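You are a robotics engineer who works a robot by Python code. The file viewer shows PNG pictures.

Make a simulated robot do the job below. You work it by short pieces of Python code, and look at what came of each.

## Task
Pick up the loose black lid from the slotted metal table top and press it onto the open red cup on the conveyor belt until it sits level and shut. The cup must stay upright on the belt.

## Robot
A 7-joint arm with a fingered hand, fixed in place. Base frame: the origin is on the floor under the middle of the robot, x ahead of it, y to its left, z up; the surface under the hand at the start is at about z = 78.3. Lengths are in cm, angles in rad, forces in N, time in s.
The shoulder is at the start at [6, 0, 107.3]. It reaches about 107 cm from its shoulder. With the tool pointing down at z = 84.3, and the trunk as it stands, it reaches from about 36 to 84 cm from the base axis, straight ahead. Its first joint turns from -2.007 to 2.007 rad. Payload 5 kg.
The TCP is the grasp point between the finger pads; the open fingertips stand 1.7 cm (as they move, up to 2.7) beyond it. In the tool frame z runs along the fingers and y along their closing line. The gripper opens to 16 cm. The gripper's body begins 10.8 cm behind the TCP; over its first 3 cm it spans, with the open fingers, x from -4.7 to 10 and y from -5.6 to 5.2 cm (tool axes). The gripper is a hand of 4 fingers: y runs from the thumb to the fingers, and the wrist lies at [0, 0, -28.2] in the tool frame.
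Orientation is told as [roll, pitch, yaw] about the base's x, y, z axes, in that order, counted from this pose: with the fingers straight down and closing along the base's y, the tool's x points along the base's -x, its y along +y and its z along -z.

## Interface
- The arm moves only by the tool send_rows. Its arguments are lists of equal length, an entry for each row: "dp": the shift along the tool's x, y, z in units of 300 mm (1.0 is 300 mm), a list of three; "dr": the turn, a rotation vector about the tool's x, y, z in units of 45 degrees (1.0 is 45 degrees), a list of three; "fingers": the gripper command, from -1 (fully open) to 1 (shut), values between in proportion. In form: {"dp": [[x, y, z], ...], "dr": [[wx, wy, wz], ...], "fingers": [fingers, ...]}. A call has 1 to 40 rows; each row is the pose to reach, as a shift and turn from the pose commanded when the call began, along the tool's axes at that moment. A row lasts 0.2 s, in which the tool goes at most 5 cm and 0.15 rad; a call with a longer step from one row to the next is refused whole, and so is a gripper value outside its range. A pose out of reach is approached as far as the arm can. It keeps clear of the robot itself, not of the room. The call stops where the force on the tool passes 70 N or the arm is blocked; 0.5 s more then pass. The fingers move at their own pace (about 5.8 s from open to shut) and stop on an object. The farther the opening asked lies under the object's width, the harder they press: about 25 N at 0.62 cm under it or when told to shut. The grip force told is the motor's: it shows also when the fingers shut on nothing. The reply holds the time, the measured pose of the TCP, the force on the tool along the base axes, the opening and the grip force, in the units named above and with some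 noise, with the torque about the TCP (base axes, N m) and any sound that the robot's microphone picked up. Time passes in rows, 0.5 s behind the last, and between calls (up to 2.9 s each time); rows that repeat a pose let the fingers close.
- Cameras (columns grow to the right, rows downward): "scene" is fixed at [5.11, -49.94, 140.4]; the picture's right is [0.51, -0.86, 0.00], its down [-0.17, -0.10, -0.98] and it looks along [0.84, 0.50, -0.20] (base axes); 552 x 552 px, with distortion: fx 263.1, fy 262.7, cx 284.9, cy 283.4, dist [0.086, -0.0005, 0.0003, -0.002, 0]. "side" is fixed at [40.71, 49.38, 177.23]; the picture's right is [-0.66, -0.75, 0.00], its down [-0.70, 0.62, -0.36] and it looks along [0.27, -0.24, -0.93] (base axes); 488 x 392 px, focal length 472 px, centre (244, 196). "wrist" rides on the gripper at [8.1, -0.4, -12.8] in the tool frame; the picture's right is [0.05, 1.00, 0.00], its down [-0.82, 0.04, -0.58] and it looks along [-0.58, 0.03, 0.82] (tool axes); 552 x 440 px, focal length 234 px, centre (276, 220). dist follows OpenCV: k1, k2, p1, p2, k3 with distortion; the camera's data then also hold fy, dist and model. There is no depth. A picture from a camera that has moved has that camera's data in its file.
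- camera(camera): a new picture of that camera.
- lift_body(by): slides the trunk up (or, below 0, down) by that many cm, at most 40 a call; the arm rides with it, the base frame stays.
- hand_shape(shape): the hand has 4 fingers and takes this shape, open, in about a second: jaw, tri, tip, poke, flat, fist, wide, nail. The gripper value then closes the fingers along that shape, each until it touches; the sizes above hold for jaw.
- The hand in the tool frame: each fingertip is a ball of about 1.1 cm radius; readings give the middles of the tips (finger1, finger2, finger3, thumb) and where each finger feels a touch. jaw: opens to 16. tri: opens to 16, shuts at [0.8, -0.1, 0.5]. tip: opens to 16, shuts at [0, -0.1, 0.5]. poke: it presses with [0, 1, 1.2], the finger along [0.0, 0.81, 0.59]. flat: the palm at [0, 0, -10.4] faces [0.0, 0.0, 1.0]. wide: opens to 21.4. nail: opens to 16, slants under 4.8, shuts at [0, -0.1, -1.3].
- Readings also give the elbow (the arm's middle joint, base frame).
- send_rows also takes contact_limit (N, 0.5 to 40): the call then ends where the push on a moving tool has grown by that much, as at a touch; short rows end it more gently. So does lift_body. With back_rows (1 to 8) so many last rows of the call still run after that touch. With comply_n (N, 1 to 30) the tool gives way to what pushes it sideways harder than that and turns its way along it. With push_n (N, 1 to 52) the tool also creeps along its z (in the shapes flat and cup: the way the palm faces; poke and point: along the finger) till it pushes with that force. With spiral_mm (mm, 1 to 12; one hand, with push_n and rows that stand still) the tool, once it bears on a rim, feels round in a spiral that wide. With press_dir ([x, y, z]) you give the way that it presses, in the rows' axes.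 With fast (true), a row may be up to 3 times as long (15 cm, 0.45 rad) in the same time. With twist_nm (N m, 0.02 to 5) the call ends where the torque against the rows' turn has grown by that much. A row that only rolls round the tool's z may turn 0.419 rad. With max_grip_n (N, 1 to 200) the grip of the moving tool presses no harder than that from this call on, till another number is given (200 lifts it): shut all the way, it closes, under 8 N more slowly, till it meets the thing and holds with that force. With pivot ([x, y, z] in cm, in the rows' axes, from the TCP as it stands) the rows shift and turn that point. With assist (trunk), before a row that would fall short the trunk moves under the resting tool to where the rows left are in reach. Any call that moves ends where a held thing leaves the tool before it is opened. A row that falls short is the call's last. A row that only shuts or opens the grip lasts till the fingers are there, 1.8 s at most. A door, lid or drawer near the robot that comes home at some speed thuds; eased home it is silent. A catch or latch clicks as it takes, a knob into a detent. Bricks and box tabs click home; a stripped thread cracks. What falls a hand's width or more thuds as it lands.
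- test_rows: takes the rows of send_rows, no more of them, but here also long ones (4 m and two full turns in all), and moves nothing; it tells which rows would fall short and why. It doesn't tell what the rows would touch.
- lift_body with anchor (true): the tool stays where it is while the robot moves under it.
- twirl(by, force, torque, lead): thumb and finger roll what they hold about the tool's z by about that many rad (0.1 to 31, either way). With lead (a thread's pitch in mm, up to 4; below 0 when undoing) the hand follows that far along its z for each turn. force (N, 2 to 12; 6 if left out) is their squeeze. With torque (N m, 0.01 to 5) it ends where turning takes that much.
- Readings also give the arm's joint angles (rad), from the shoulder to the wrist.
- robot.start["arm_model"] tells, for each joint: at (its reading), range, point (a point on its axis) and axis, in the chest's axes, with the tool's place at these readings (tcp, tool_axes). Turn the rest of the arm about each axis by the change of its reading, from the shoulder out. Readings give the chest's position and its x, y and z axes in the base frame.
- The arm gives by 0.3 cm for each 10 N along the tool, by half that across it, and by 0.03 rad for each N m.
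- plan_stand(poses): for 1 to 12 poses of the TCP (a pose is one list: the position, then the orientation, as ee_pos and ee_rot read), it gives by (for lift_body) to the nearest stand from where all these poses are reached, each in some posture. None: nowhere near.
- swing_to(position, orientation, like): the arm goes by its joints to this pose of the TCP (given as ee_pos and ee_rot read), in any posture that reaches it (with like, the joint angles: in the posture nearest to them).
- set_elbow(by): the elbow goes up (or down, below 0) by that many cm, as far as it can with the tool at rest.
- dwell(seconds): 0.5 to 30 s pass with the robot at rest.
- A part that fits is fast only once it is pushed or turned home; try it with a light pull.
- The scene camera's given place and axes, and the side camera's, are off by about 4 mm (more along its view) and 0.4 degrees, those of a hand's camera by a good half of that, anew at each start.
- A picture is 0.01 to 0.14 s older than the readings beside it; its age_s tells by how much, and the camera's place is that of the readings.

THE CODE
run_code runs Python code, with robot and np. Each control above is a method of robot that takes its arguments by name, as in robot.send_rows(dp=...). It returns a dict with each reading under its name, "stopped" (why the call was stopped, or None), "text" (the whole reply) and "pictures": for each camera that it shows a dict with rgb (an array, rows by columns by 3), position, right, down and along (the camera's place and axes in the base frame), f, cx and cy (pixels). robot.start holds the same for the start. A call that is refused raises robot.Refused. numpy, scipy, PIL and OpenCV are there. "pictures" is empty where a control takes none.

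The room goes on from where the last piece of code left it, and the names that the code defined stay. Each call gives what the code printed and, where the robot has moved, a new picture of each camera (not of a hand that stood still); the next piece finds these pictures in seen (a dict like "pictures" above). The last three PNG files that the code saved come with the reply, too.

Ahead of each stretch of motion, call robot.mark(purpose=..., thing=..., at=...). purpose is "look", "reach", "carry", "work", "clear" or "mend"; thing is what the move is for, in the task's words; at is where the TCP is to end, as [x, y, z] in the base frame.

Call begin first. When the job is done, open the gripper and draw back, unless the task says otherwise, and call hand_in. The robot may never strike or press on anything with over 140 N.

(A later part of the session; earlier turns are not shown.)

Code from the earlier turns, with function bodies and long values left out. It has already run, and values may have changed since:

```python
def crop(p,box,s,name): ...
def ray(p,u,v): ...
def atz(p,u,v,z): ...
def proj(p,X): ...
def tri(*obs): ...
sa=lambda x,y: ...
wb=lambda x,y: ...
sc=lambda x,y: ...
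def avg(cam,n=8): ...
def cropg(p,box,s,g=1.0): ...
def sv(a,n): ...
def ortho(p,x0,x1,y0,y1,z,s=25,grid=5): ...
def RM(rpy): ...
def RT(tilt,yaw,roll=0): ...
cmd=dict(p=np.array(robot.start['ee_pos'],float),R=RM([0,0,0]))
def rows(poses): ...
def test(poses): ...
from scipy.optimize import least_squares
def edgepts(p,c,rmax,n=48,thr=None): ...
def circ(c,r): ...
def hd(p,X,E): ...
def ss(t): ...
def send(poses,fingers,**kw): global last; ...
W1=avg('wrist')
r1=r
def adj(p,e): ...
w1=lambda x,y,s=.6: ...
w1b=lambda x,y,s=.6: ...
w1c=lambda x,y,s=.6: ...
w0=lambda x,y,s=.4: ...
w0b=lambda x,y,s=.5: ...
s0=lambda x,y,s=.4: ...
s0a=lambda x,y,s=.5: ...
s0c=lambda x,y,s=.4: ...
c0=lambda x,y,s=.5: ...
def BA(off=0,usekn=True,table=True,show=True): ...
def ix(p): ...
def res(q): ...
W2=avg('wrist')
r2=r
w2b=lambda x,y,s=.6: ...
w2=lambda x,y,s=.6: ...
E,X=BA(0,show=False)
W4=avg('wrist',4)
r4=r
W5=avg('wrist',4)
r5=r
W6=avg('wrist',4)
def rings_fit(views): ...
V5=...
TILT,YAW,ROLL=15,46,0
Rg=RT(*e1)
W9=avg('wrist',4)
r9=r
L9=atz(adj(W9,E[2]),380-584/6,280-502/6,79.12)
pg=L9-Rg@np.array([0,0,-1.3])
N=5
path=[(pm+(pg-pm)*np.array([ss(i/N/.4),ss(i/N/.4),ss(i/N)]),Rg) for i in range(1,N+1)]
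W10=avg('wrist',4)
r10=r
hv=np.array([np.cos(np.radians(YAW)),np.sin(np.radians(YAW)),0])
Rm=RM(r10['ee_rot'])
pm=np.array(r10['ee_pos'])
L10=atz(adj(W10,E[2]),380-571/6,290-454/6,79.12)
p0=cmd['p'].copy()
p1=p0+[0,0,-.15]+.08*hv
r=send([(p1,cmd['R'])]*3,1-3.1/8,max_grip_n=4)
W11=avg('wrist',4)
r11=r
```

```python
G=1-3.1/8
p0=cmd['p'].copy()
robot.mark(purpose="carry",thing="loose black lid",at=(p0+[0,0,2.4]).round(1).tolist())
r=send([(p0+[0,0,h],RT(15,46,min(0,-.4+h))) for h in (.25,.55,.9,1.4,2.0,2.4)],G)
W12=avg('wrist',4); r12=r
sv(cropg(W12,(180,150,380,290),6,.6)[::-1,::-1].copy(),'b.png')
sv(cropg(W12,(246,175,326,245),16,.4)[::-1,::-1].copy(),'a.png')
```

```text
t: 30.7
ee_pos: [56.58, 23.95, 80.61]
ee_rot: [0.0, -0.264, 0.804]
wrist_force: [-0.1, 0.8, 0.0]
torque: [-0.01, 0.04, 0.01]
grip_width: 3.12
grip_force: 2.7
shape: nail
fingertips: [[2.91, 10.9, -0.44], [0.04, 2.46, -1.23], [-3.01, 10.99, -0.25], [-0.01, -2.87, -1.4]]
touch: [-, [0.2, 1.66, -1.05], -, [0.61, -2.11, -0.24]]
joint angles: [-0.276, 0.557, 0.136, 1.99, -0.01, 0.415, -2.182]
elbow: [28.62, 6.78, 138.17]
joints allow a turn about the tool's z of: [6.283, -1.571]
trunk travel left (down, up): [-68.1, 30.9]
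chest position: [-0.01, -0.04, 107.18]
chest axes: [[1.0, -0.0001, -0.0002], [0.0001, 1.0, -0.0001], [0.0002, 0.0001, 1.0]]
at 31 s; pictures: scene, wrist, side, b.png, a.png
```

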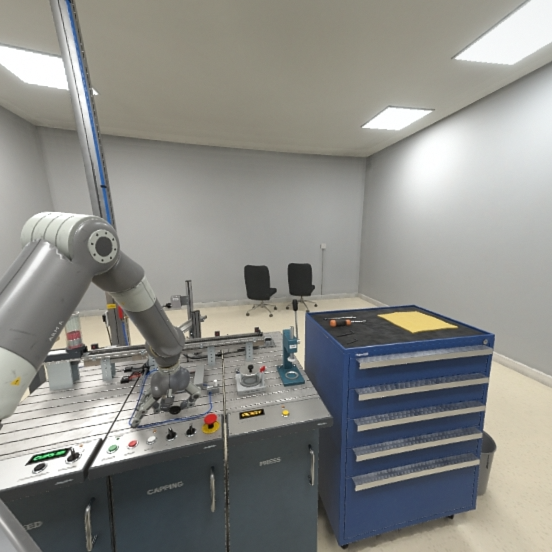

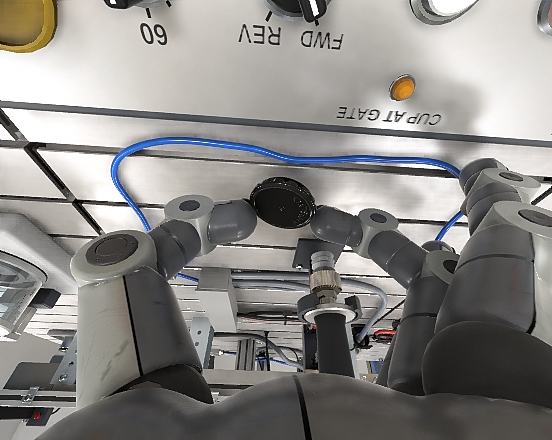

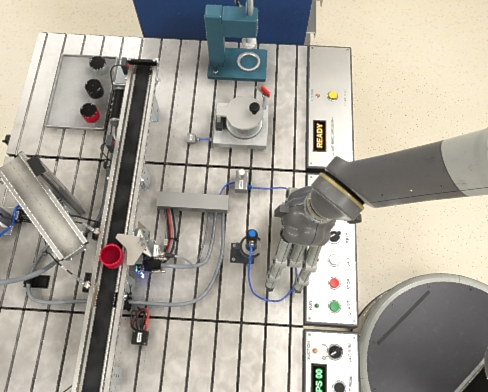

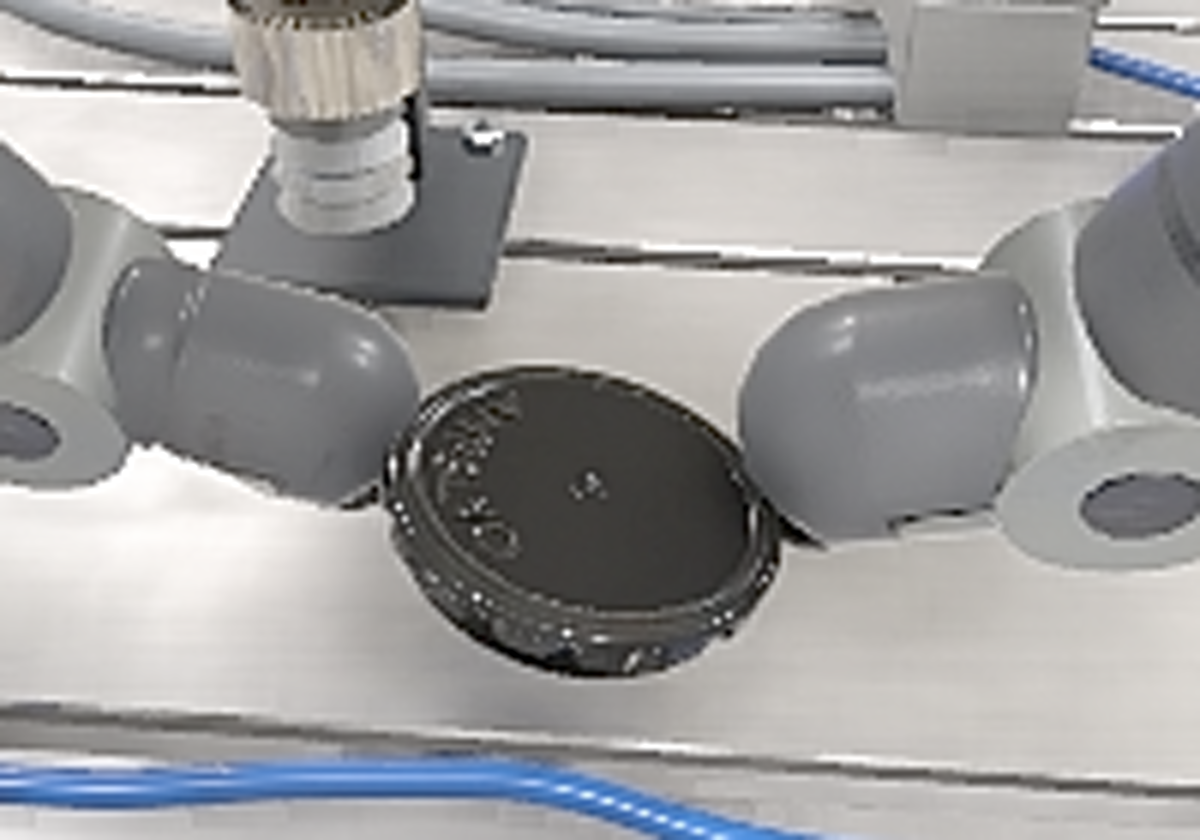

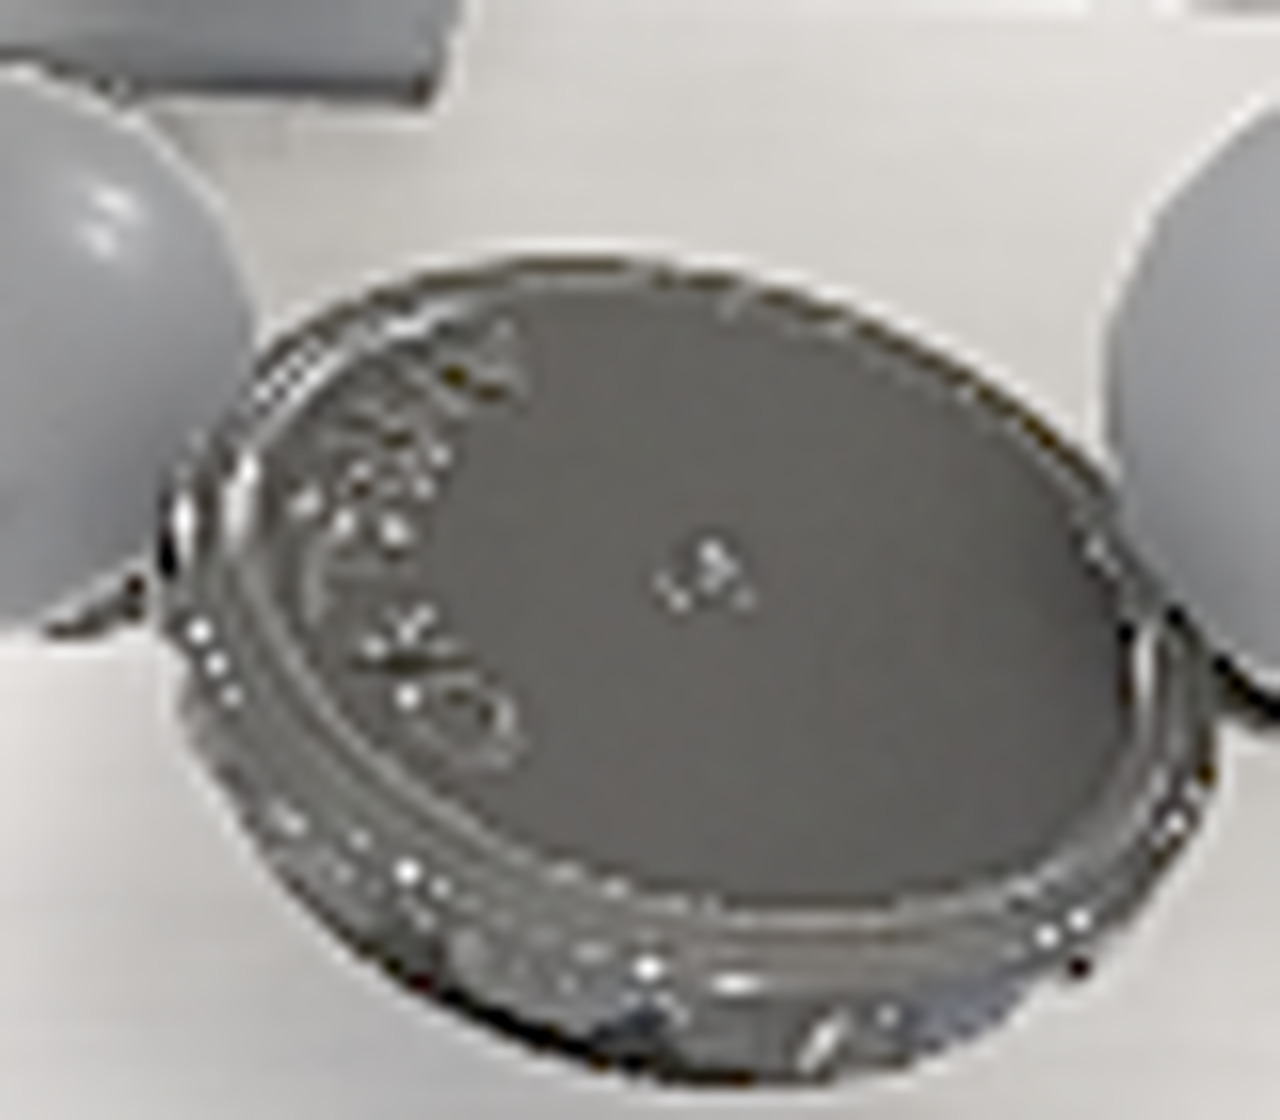

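```python
Rm=RM(r1['ee_rot']); 
def toolcam(p,r):
    R=RM(r['ee_rot']); q=dict(adj(p,E[2])); q['position']=R.T@(q['position']-np.array(r['ee_pos']))
    for k in ('right','down','along'): q[k]=R.T@q[k]
    return q
tc=[toolcam(p,r_) for p,r_ in ((W1,r1),(W2,r2),(W4,r4),(W5,r5),(W9,r9),(W12,r12))]
TC=dict(tc[0])
for k in ('position','right','down','along'): TC[k]=np.mean([t[k] for t in tc],0)
print([t['position'].round(2) for t in tc])
def onplane(p,u,v,c,n):
    o,d=ray(p,u,v); return o+d*((c-o)@n)/(d@n)
RING=dict(inner=(1.745,-.02),top=(1.975,-.09),fb=(2.0,-.47),plug=(1.83,-.8))
def fitlid(f,D,p=None,q0=(0,0,-.6,-.2,0)):
    p=p or TC
    def res(q):
        n=np.array([q[3],q[4],-1.]); n/=np.linalg.norm(n); o=[]
        for k,pts in D.items():
            for x,y in pts:
                if k=='dot': o+=list(onplane(p,*f(x,y),q[:3],n)-q[:3])
                else:
                    c=q[:3]+RING[k][1]*n; o.append(np.linalg.norm(onplane(p,*f(x,y),c,n)-c)-RING[k][0])
        return np.array(o)
    s=least_squares(res,q0); n=np.array([s.x[3],s.x[4],-1.]); n/=np.linalg.norm(n)
    sd=np.sqrt(np.diag(np.linalg.inv(s.jac.T@s.jac)))*s.fun.std()
    print('c',s.x[:3].round(2),'n',n.round(3),'sd',sd.round(3),'rms',s.fun.std().round(3)); return s.x[:3],n
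c5,n5=fitlid(V5[1],V5[2]); print(RM(r5['ee_rot'])@n5)
D12=dict(dot=[(700,578)],inner=[(238,500),(275,660),(400,790),(565,872),(710,910),(880,915),(1040,868),(1125,760),(1142,660),(1095,548),(950,390),(730,298),(560,285),(410,325),(300,395)],
 top=[(178,520),(200,632),(232,695),(408,872),(648,968),(735,987),(1050,935),(1178,822),(1210,740),(265,365),(380,290),(560,253),(760,280)],
 plug=[(185,735),(260,865),(400,990),(560,1062),(740,1092),(900,1072),(1010,1010)])
cL,nL=fitlid(lambda x,y:(326-x/16,245-y/16),D12); print('world n',RM(r12['ee_rot'])@nL)
for t in (r12['touch'][1],r12['touch'][3]):
    d=np.array(t)-cL; print('touch height',(d@nL).round(2),'radius',np.linalg.norm(d-(d@nL)*nL).round(2))
W13=avg('wrist',8)
sv(np.hstack([cropg(W12,(236,175,336,245),8,.5)[::-1,::-1],cropg(W13,(236,175,336,245),8,.5)[::-1,::-1]]),'a.png')
```

```text
[array([  8.04,  -0.91, -12.64]), array([  7.92,  -0.92, -12.64]), array([  7.98,  -1.05, -12.74]), array([  8.05,  -1.16, -12.76]), array([  8.13,  -0.95, -12.56]), array([  7.97,  -0.85, -12.59])]
c [-0.1  -0.04 -0.52] n [-0.296  0.021 -0.955] sd [0.03  0.008 0.049 0.008 0.01 ] rms 0.03
[ 0.00126999 -0.02104368  0.99977775]
c [ 0.39 -0.29 -0.7 ] n [-0.275 -0.225 -0.935] sd [0.026 0.007 0.044 0.006 0.008] rms 0.026
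world n [ 0.17668029 -0.14023229  0.97422738]
touch height -0.05 radius 1.99
touch height -0.08 radius 1.89
at 31 s; pictures: a.png
```

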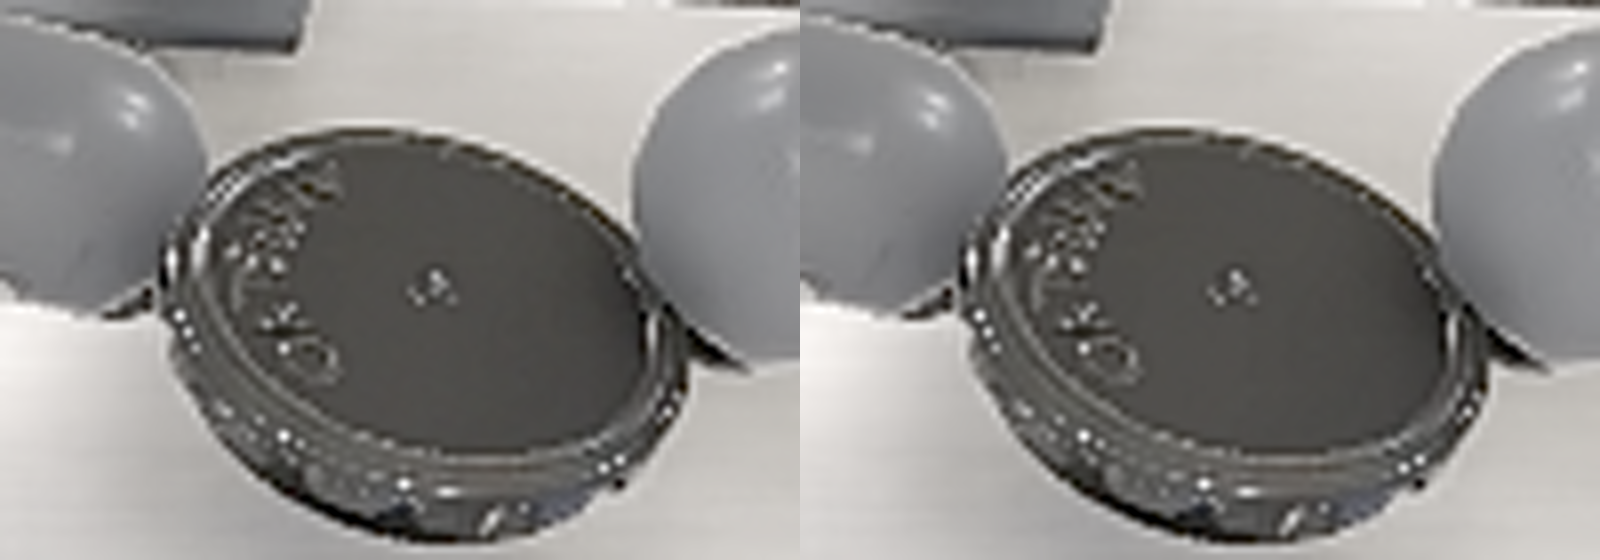

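```python
r=robot.dwell(seconds=2); print(r['text'])
W13=avg('wrist',6); r13=r
sv(np.hstack([cropg(W12,(236,175,336,245),8,.5)[::-1,::-1],cropg(W13,(236,175,336,245),8,.5)[::-1,::-1]]),'a.png')
sv(cropg(W13,(246,175,326,245),16,.4)[::-1,::-1].copy(),'b.png')
```

```text
t: 32.7
ee_pos: [56.56, 23.97, 80.61]
ee_rot: [0.0, -0.264, 0.804]
wrist_force: [0.3, 0.8, 0.3]
mean force: [0.15, -0.08, -0.1]
torque: [0.0, 0.02, -0.04]
grip_width: 3.04
grip_force: 0.1
shape: nail
fingertips: [[2.94, 12.44, -1.52], [0.07, 2.59, -1.27], [-2.95, 12.46, -1.44], [0.06, -2.83, -1.46]]
joint angles: [-0.276, 0.557, 0.136, 1.99, -0.01, 0.415, -2.182]
elbow: [28.62, 6.78, 138.17]
trunk travel left (down, up): [-68.1, 30.9]
chest position: [-0.02, -0.04, 107.18]
chest axes: [[1.0, 0.0, -0.0001], [0.0, 1.0, -0.0001], [0.0001, 0.0001, 1.0]]
at 33 s; pictures: scene, wrist, side, a.png, b.png
```

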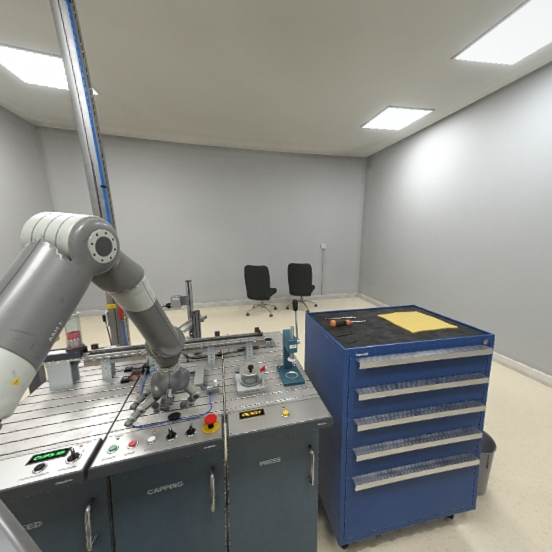

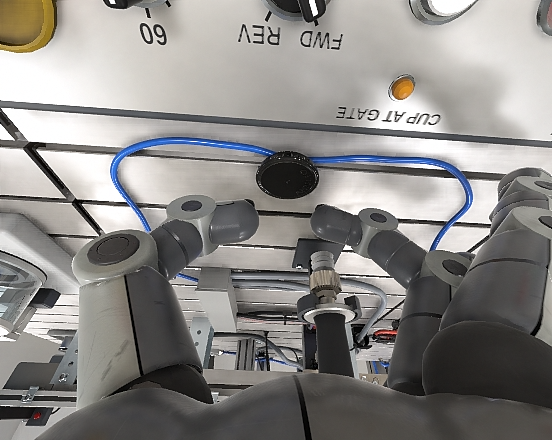

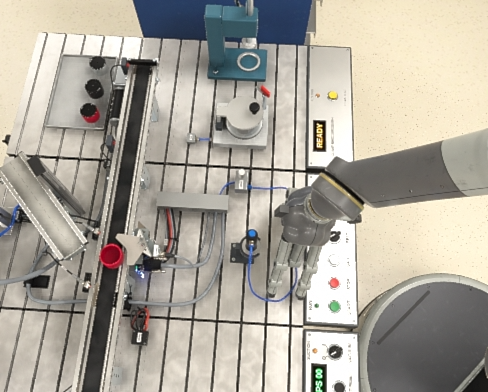

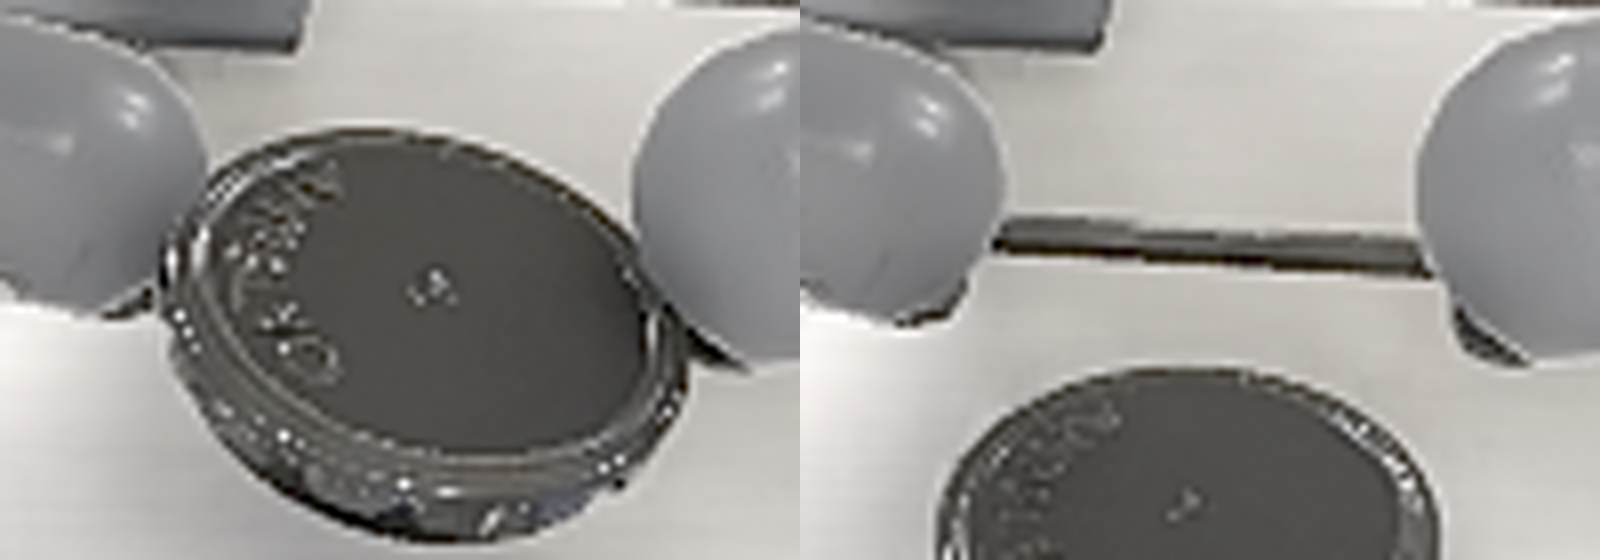

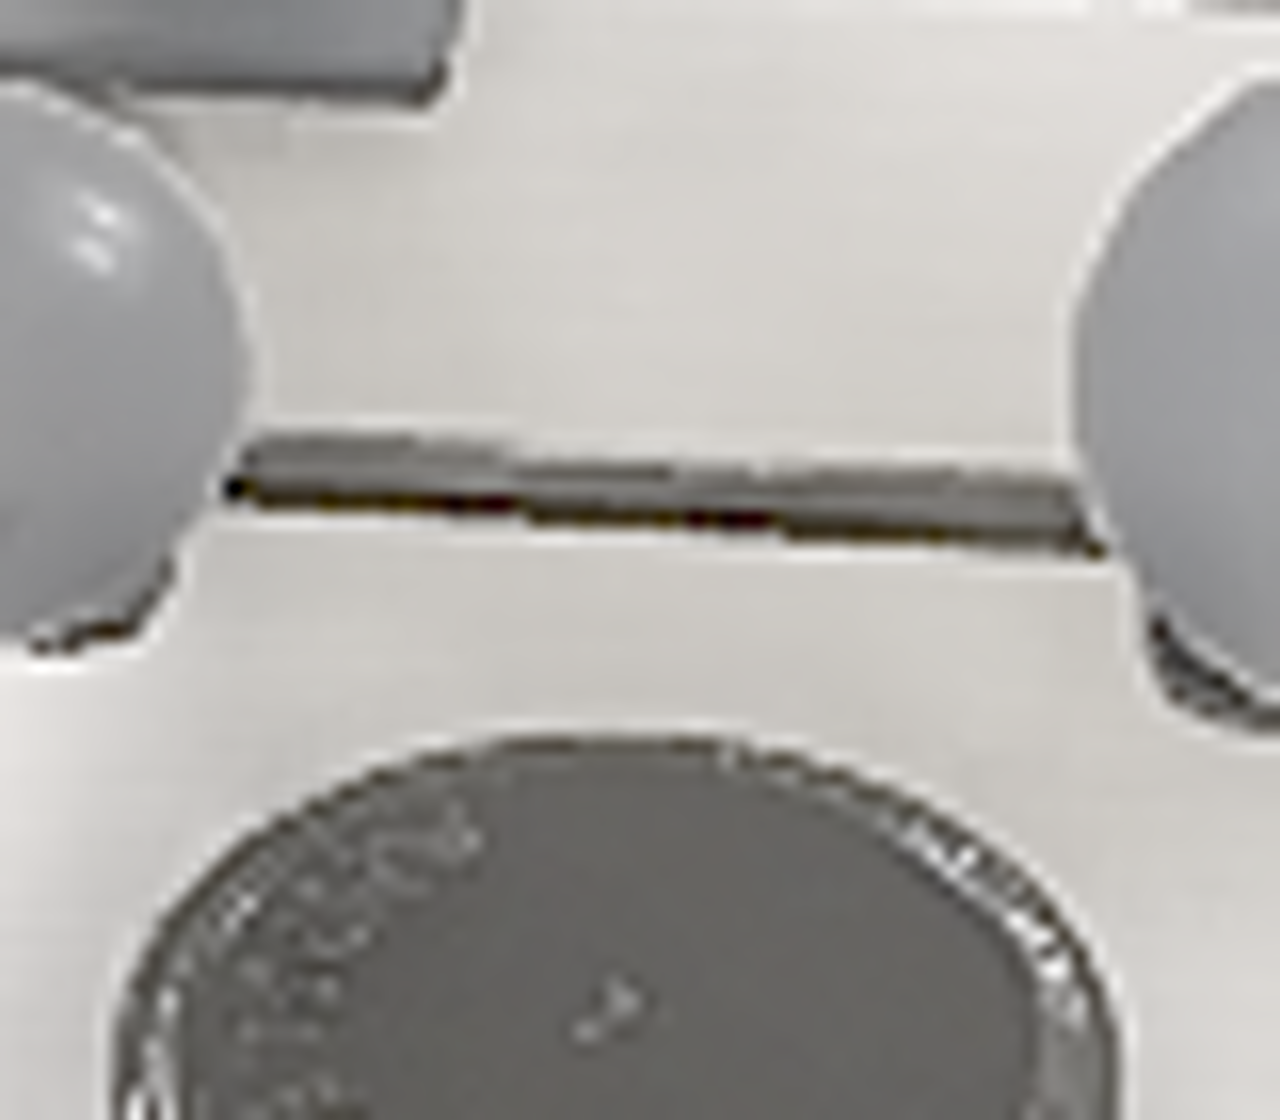

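```python
sv(cropg(W11,(236,175,336,245),14,.4)[::-1,::-1].copy(),'a.png')
sv(np.vstack([cropg(w,(216,180,356,250),8,.5)[::-1,::-1] for w in (W10,W6)]),'b.png')
sv(cropg(W13,(236,135,336,205),14,.5)[::-1,::-1].copy(),'c.png')
```

```text
at 33 s; pictures: a.png, b.png, c.png
```

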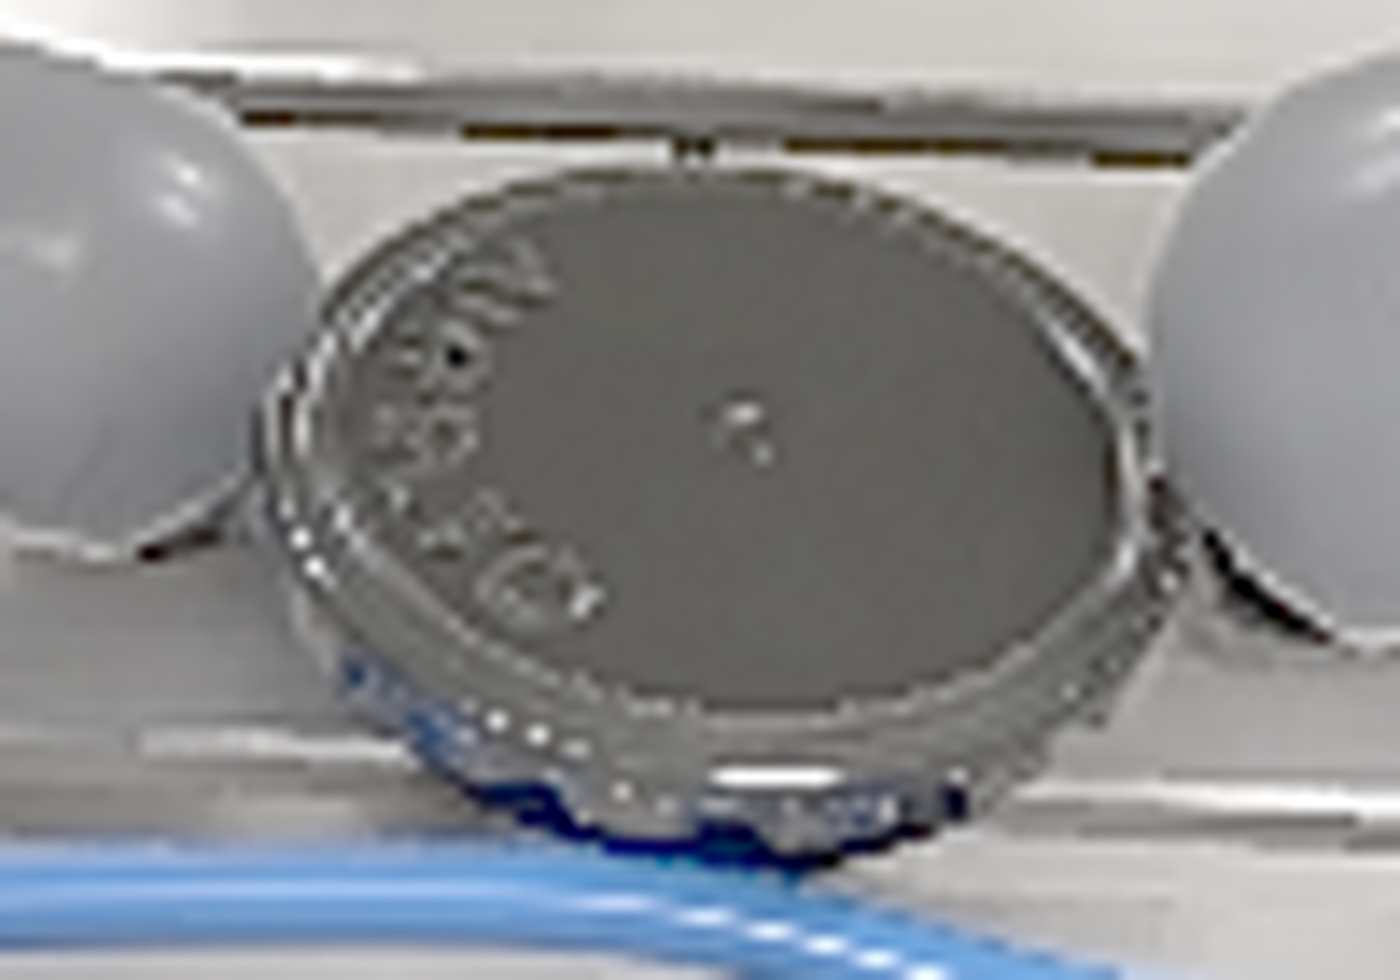

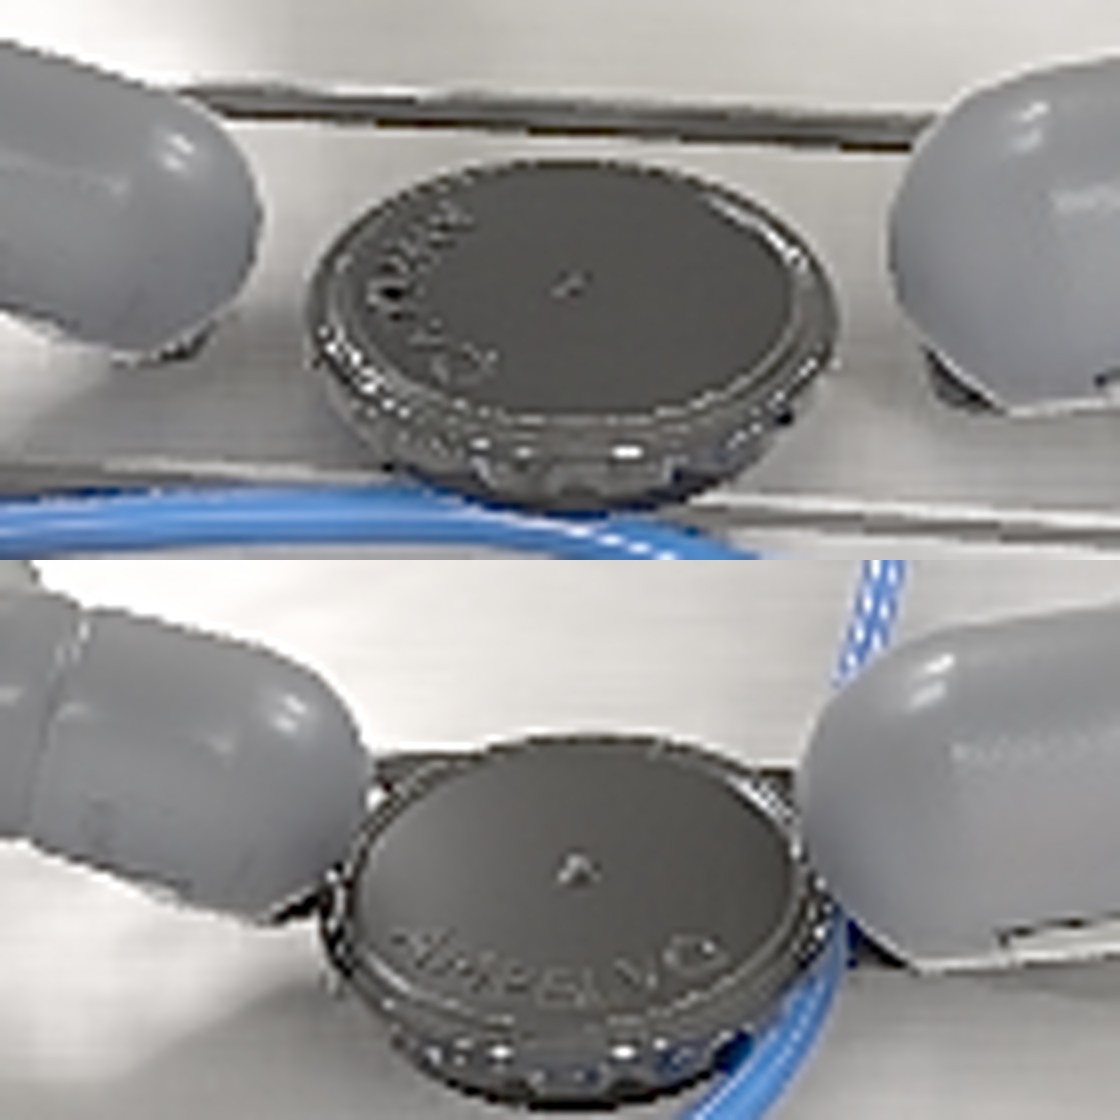

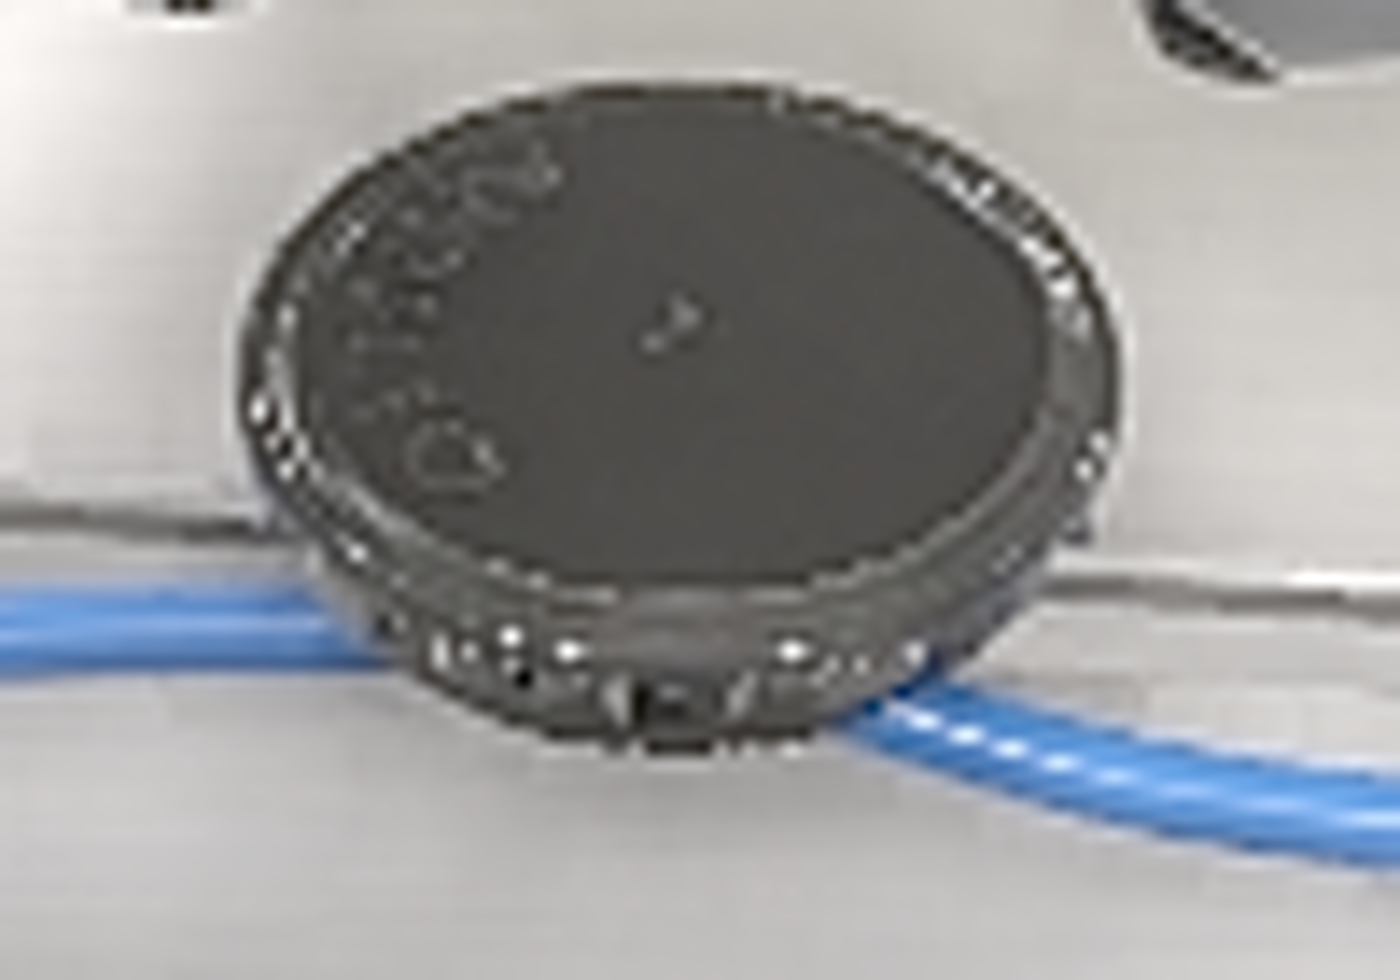

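```python
D11=dict(dot=[(745,432)],inner=[(303,420),(345,520),(450,615),(560,678),(660,708),(770,720),(890,708),(1030,650),(1120,560),(1135,470),(1070,340),(950,240),(795,188),(600,200),(430,265),(350,335)],
 top=[(268,420),(300,537),(315,568),(497,720),(540,735),(775,778),(955,775),(1070,690),(1170,580),(1178,530),(320,300),(480,195),(690,162),(900,190)],
 plug=[(300,635),(440,790),(580,850),(780,872),(950,835),(1045,750)])
c11,n11=fitlid(lambda x,y:(336-x/14,245-y/14),D11); Rm=RM(r11['ee_rot']); pm=np.array(r11['ee_pos'])
print('world',pm+Rm@c11,Rm@n11)
for t in (r11['touch'][1],r11['touch'][3],r11['fingertips'][1],r11['fingertips'][3]):
    d=np.array(t)-c11; print('height',(d@n11).round(2),'radius',np.linalg.norm(d-(d@n11)*n11).round(2))
D13=dict(dot=[(672,325)],inner=[(287,320),(290,400),(385,515),(500,570),(600,597),(700,600),(835,580),(950,530),(1030,450),(1060,350),(1045,270),(950,175),(790,110),(600,108),(440,160),(345,235)],
 top=[(255,410),(285,460),(355,552),(512,637),(568,650),(792,650),(1100,445),(1112,370),(248,340)],
 plug=[(315,590),(400,680),(520,735),(680,757),(830,730),(960,665),(1045,570)])
c13,n13=fitlid(lambda x,y:(336-x/14,205-y/14),D13,q0=(1,0,1.3,-.26,0)); Rm=RM(r13['ee_rot']); pm=np.array(r13['ee_pos'])
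print('world',pm+Rm@c13,Rm@n13)
def wcam(r,p=None):
    R=RM(r['ee_rot']); q=dict(p or TC); q['position']=np.array(r['ee_pos'])+R@TC['position']
    for k in ('right','down','along'): q[k]=R@TC[k]
    return q
print(atz(wcam(r13),336-672/14,205-325/14,79.1))
sv(ortho(ix(wcam(r13,W13)),44,68,14,36,78.3,s=50,grid=2),'a.png')
```

```text
c [ 0.15 -0.18 -0.93] n [-0.263 -0.096 -0.96 ] sd [0.042 0.011 0.068 0.009 0.011] rms 0.041
world [56.34565373 23.78976398 79.19254376] [ 0.08333168 -0.07205001  0.99391379]
height 0.13 radius 1.93
height 0.01 radius 1.93
height 0.07 radius 2.84
height 0.69 radius 2.92
c [1.39 0.02 1.03] n [-0.41  -0.008 -0.912] sd [0.021 0.007 0.046 0.007 0.008] rms 0.024
world [55.79626611 23.21133196 79.25665772] [0.11480875 0.10805404 0.98749343]
[55.84467124 23.34140967 79.1       ]
at 33 s; pictures: a.png
```

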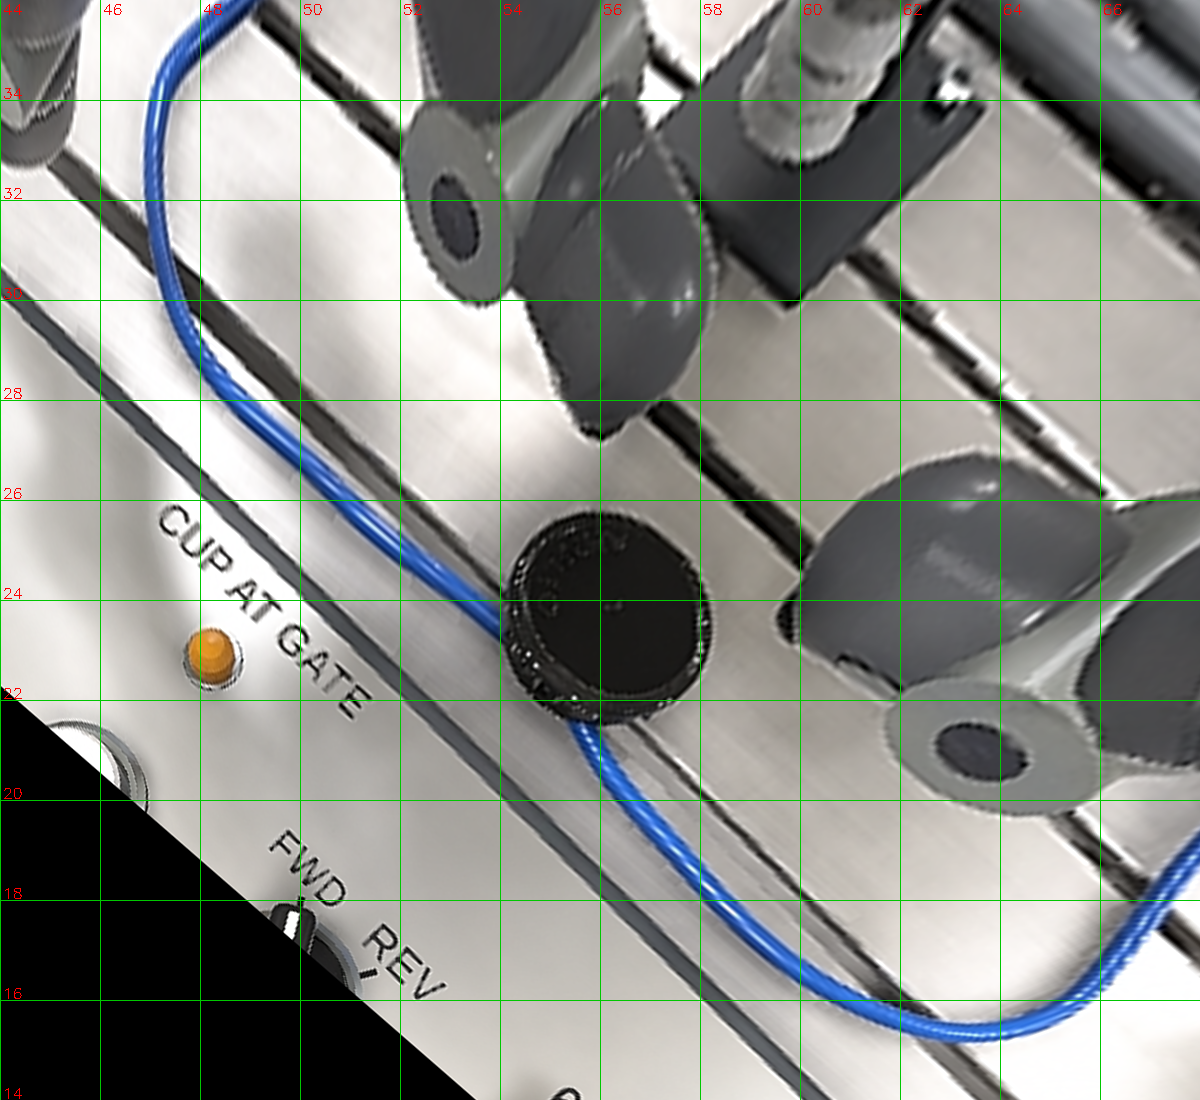

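```python
cmd['p']=np.array(r13['ee_pos'],float)
e0=np.array([15,46,0.]); e1=np.array([9,41,1.1]); Rg=RT(*e1)
pg=np.array([55.78,23.19,0])-Rg@np.array([0,0,-1.3]); pg[2]=78.3
p0=cmd['p'].copy(); N=9; path=[]
for i in range(1,N+1):
    t=i/N; path.append((p0+(pg-p0)*np.array([ss(t/.45),ss(t/.45),ss((t-.2)/.8)]),RT(*(e0+(e1-e0)*ss(t/.5)))))
robot.mark(purpose="mend",thing="loose black lid",at=pg.round(1).tolist())
r=send(path,1-4.7/8,contact_limit=3)
W14=avg('wrist',4); r14=r
sv(cropg(W14,(236,175,336,245),14,.4)[::-1,::-1].copy(),'a.png')
```

```text
t: 34.8
ee_pos: [55.99, 23.42, 78.28]
ee_rot: [0.02, -0.157, 0.711]
wrist_force: [-1.1, -0.3, 2.9]
torque: [0.01, 0.03, -0.01]
grip_width: 4.84
grip_force: 0.0
shape: nail
fingertips: [[2.94, 12.44, -1.52], [0.0, 3.38, -1.24], [-2.98, 12.45, -1.48], [0.09, -3.61, -1.37]]
touch: [-, [0.6, 2.86, -0.13], -, [0.55, -2.68, -0.18]]
joint angles: [-0.372, 0.623, 0.038, 1.925, -0.031, 0.525, -2.105]
elbow: [29.86, 9.58, 136.19]
joints allow a turn about the tool's z of: [6.283, -1.571]
trunk travel left (down, up): [-68.1, 30.9]
chest position: [-0.04, -0.04, 107.24]
chest axes: [[1.0, 0.0, 0.0001], [0.0, 1.0, -0.0001], [-0.0001, 0.0001, 1.0]]
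at 35 s; pictures: scene, wrist, side, a.png
```

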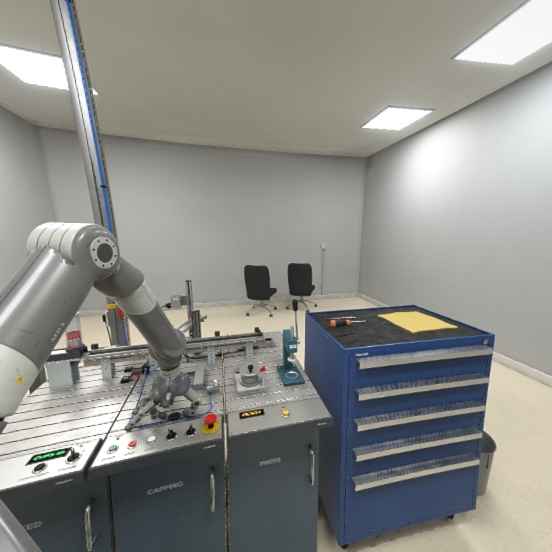

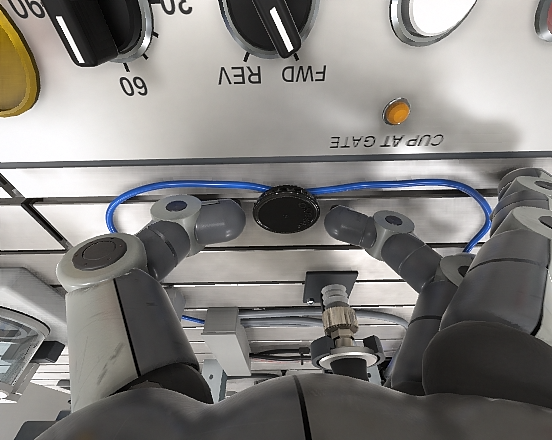

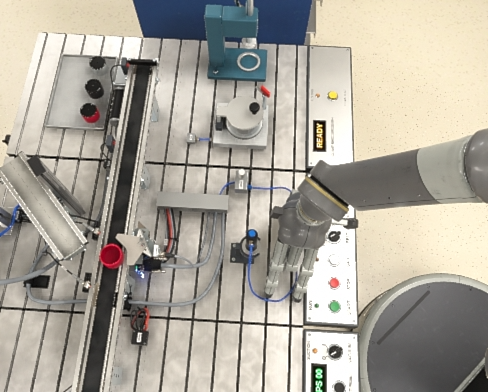

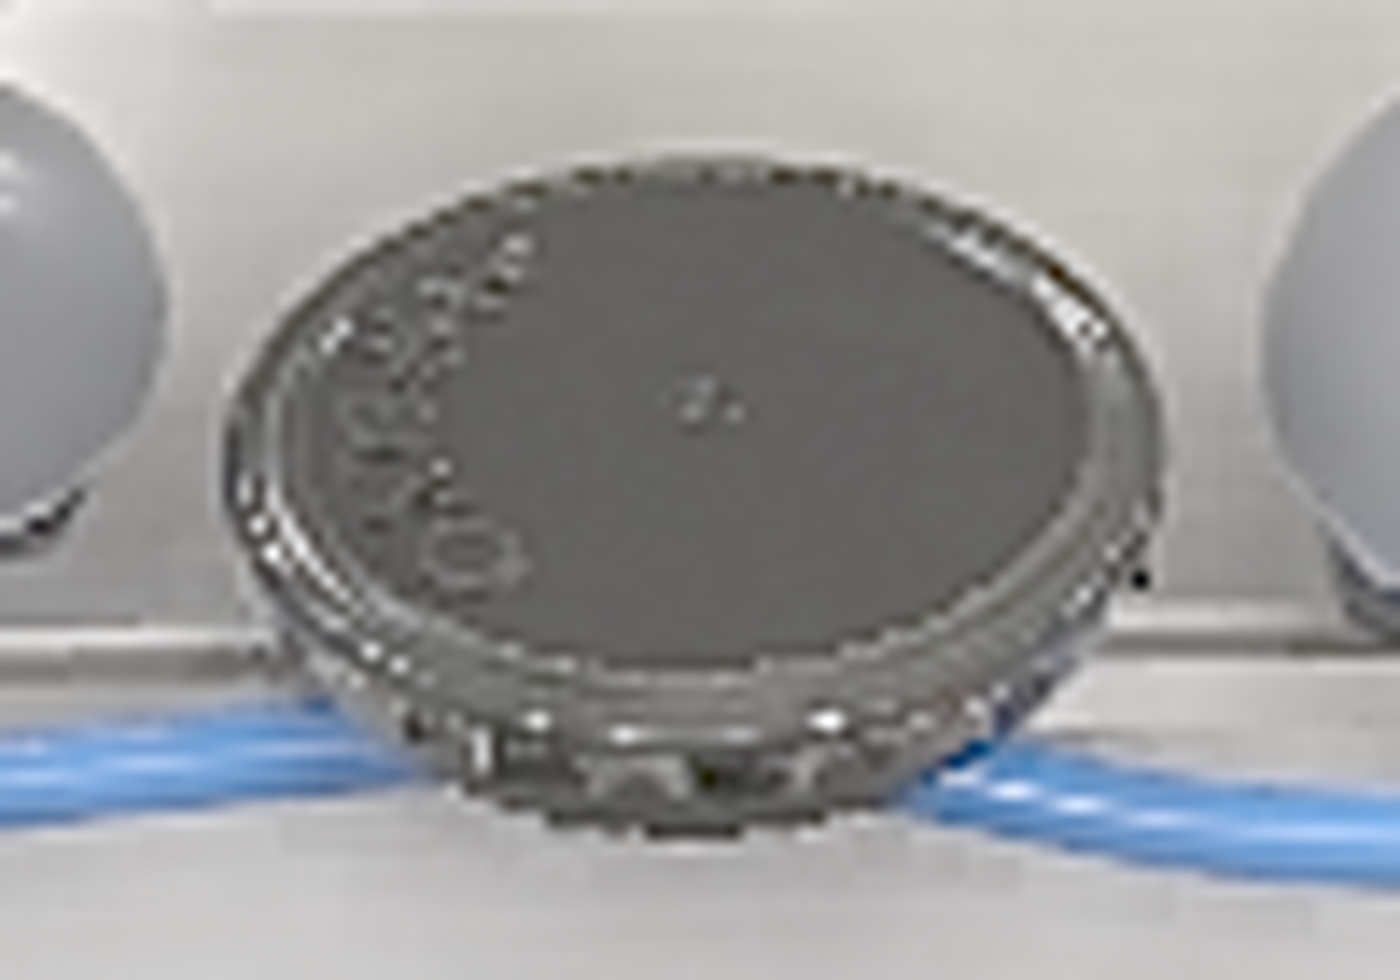

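```python
f14=lambda x,y:(336-x/14,245-y/14)
D14=dict(dot=[(703,403)],inner=[(272,440),(290,535),(340,595),(440,640),(550,668),(690,682),(850,655),(960,605),(1070,515),(1105,420),(1070,310),(975,245),(830,190),(700,175),(500,205),(333,335)],
 top=[(240,490),(258,525),(375,650),(540,720),(625,735),(730,738),(828,720),(1130,540),(1160,440),(228,440)],
 plug=[(290,670),(400,755),(550,820),(690,843),(850,815),(980,755),(1090,650)])
c14,n14=fitlid(f14,D14)
assert abs(c14[0])<.4 and abs(c14[1])<.3
G=1-3.1/8
p1=cmd['p']+[0,0,-.08]+cmd['R']@[0,c14[1]+.1,0]*.7
r=send([(p1,cmd['R'])]*3,G,max_grip_n=4)
W15=avg('wrist',4); r15=r
sv(cropg(W15,(236,175,336,245),14,.4)[::-1,::-1].copy(),'a.png')
```

```text
c [ 0.14 -0.   -1.07] n [-0.307  0.028 -0.951] sd [0.039 0.011 0.062 0.009 0.011] rms 0.037
t: 35.9
ee_pos: [55.93, 23.51, 78.15]
ee_rot: [0.022, -0.157, 0.711]
wrist_force: [-0.8, 0.6, 4.1]
mean force: [-0.25, -0.12, 4.26]
torque: [0.08, 0.21, 0.01]
grip_width: 3.66
grip_force: 3.7
shape: nail
fingertips: [[2.99, 12.25, -1.17], [0.04, 2.71, -1.35], [-2.95, 11.57, -0.79], [0.03, -3.03, -1.44]]
touch: [[3.23, 12.14, -0.27], [0.2, 1.82, -1.23], -, [0.45, -2.09, -0.58]]
joint angles: [-0.372, 0.625, 0.04, 1.923, -0.03, 0.527, -2.107]
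elbow: [29.91, 9.53, 136.34]
joints allow a turn about the tool's z of: [6.283, -1.571]
trunk travel left (down, up): [-68.1, 30.9]
chest position: [-0.05, -0.04, 107.23]
chest axes: [[1.0, 0.0, 0.0002], [0.0, 1.0, 0.0], [-0.0002, 0.0, 1.0]]
at 36 s; pictures: scene, wrist, side, a.png
```

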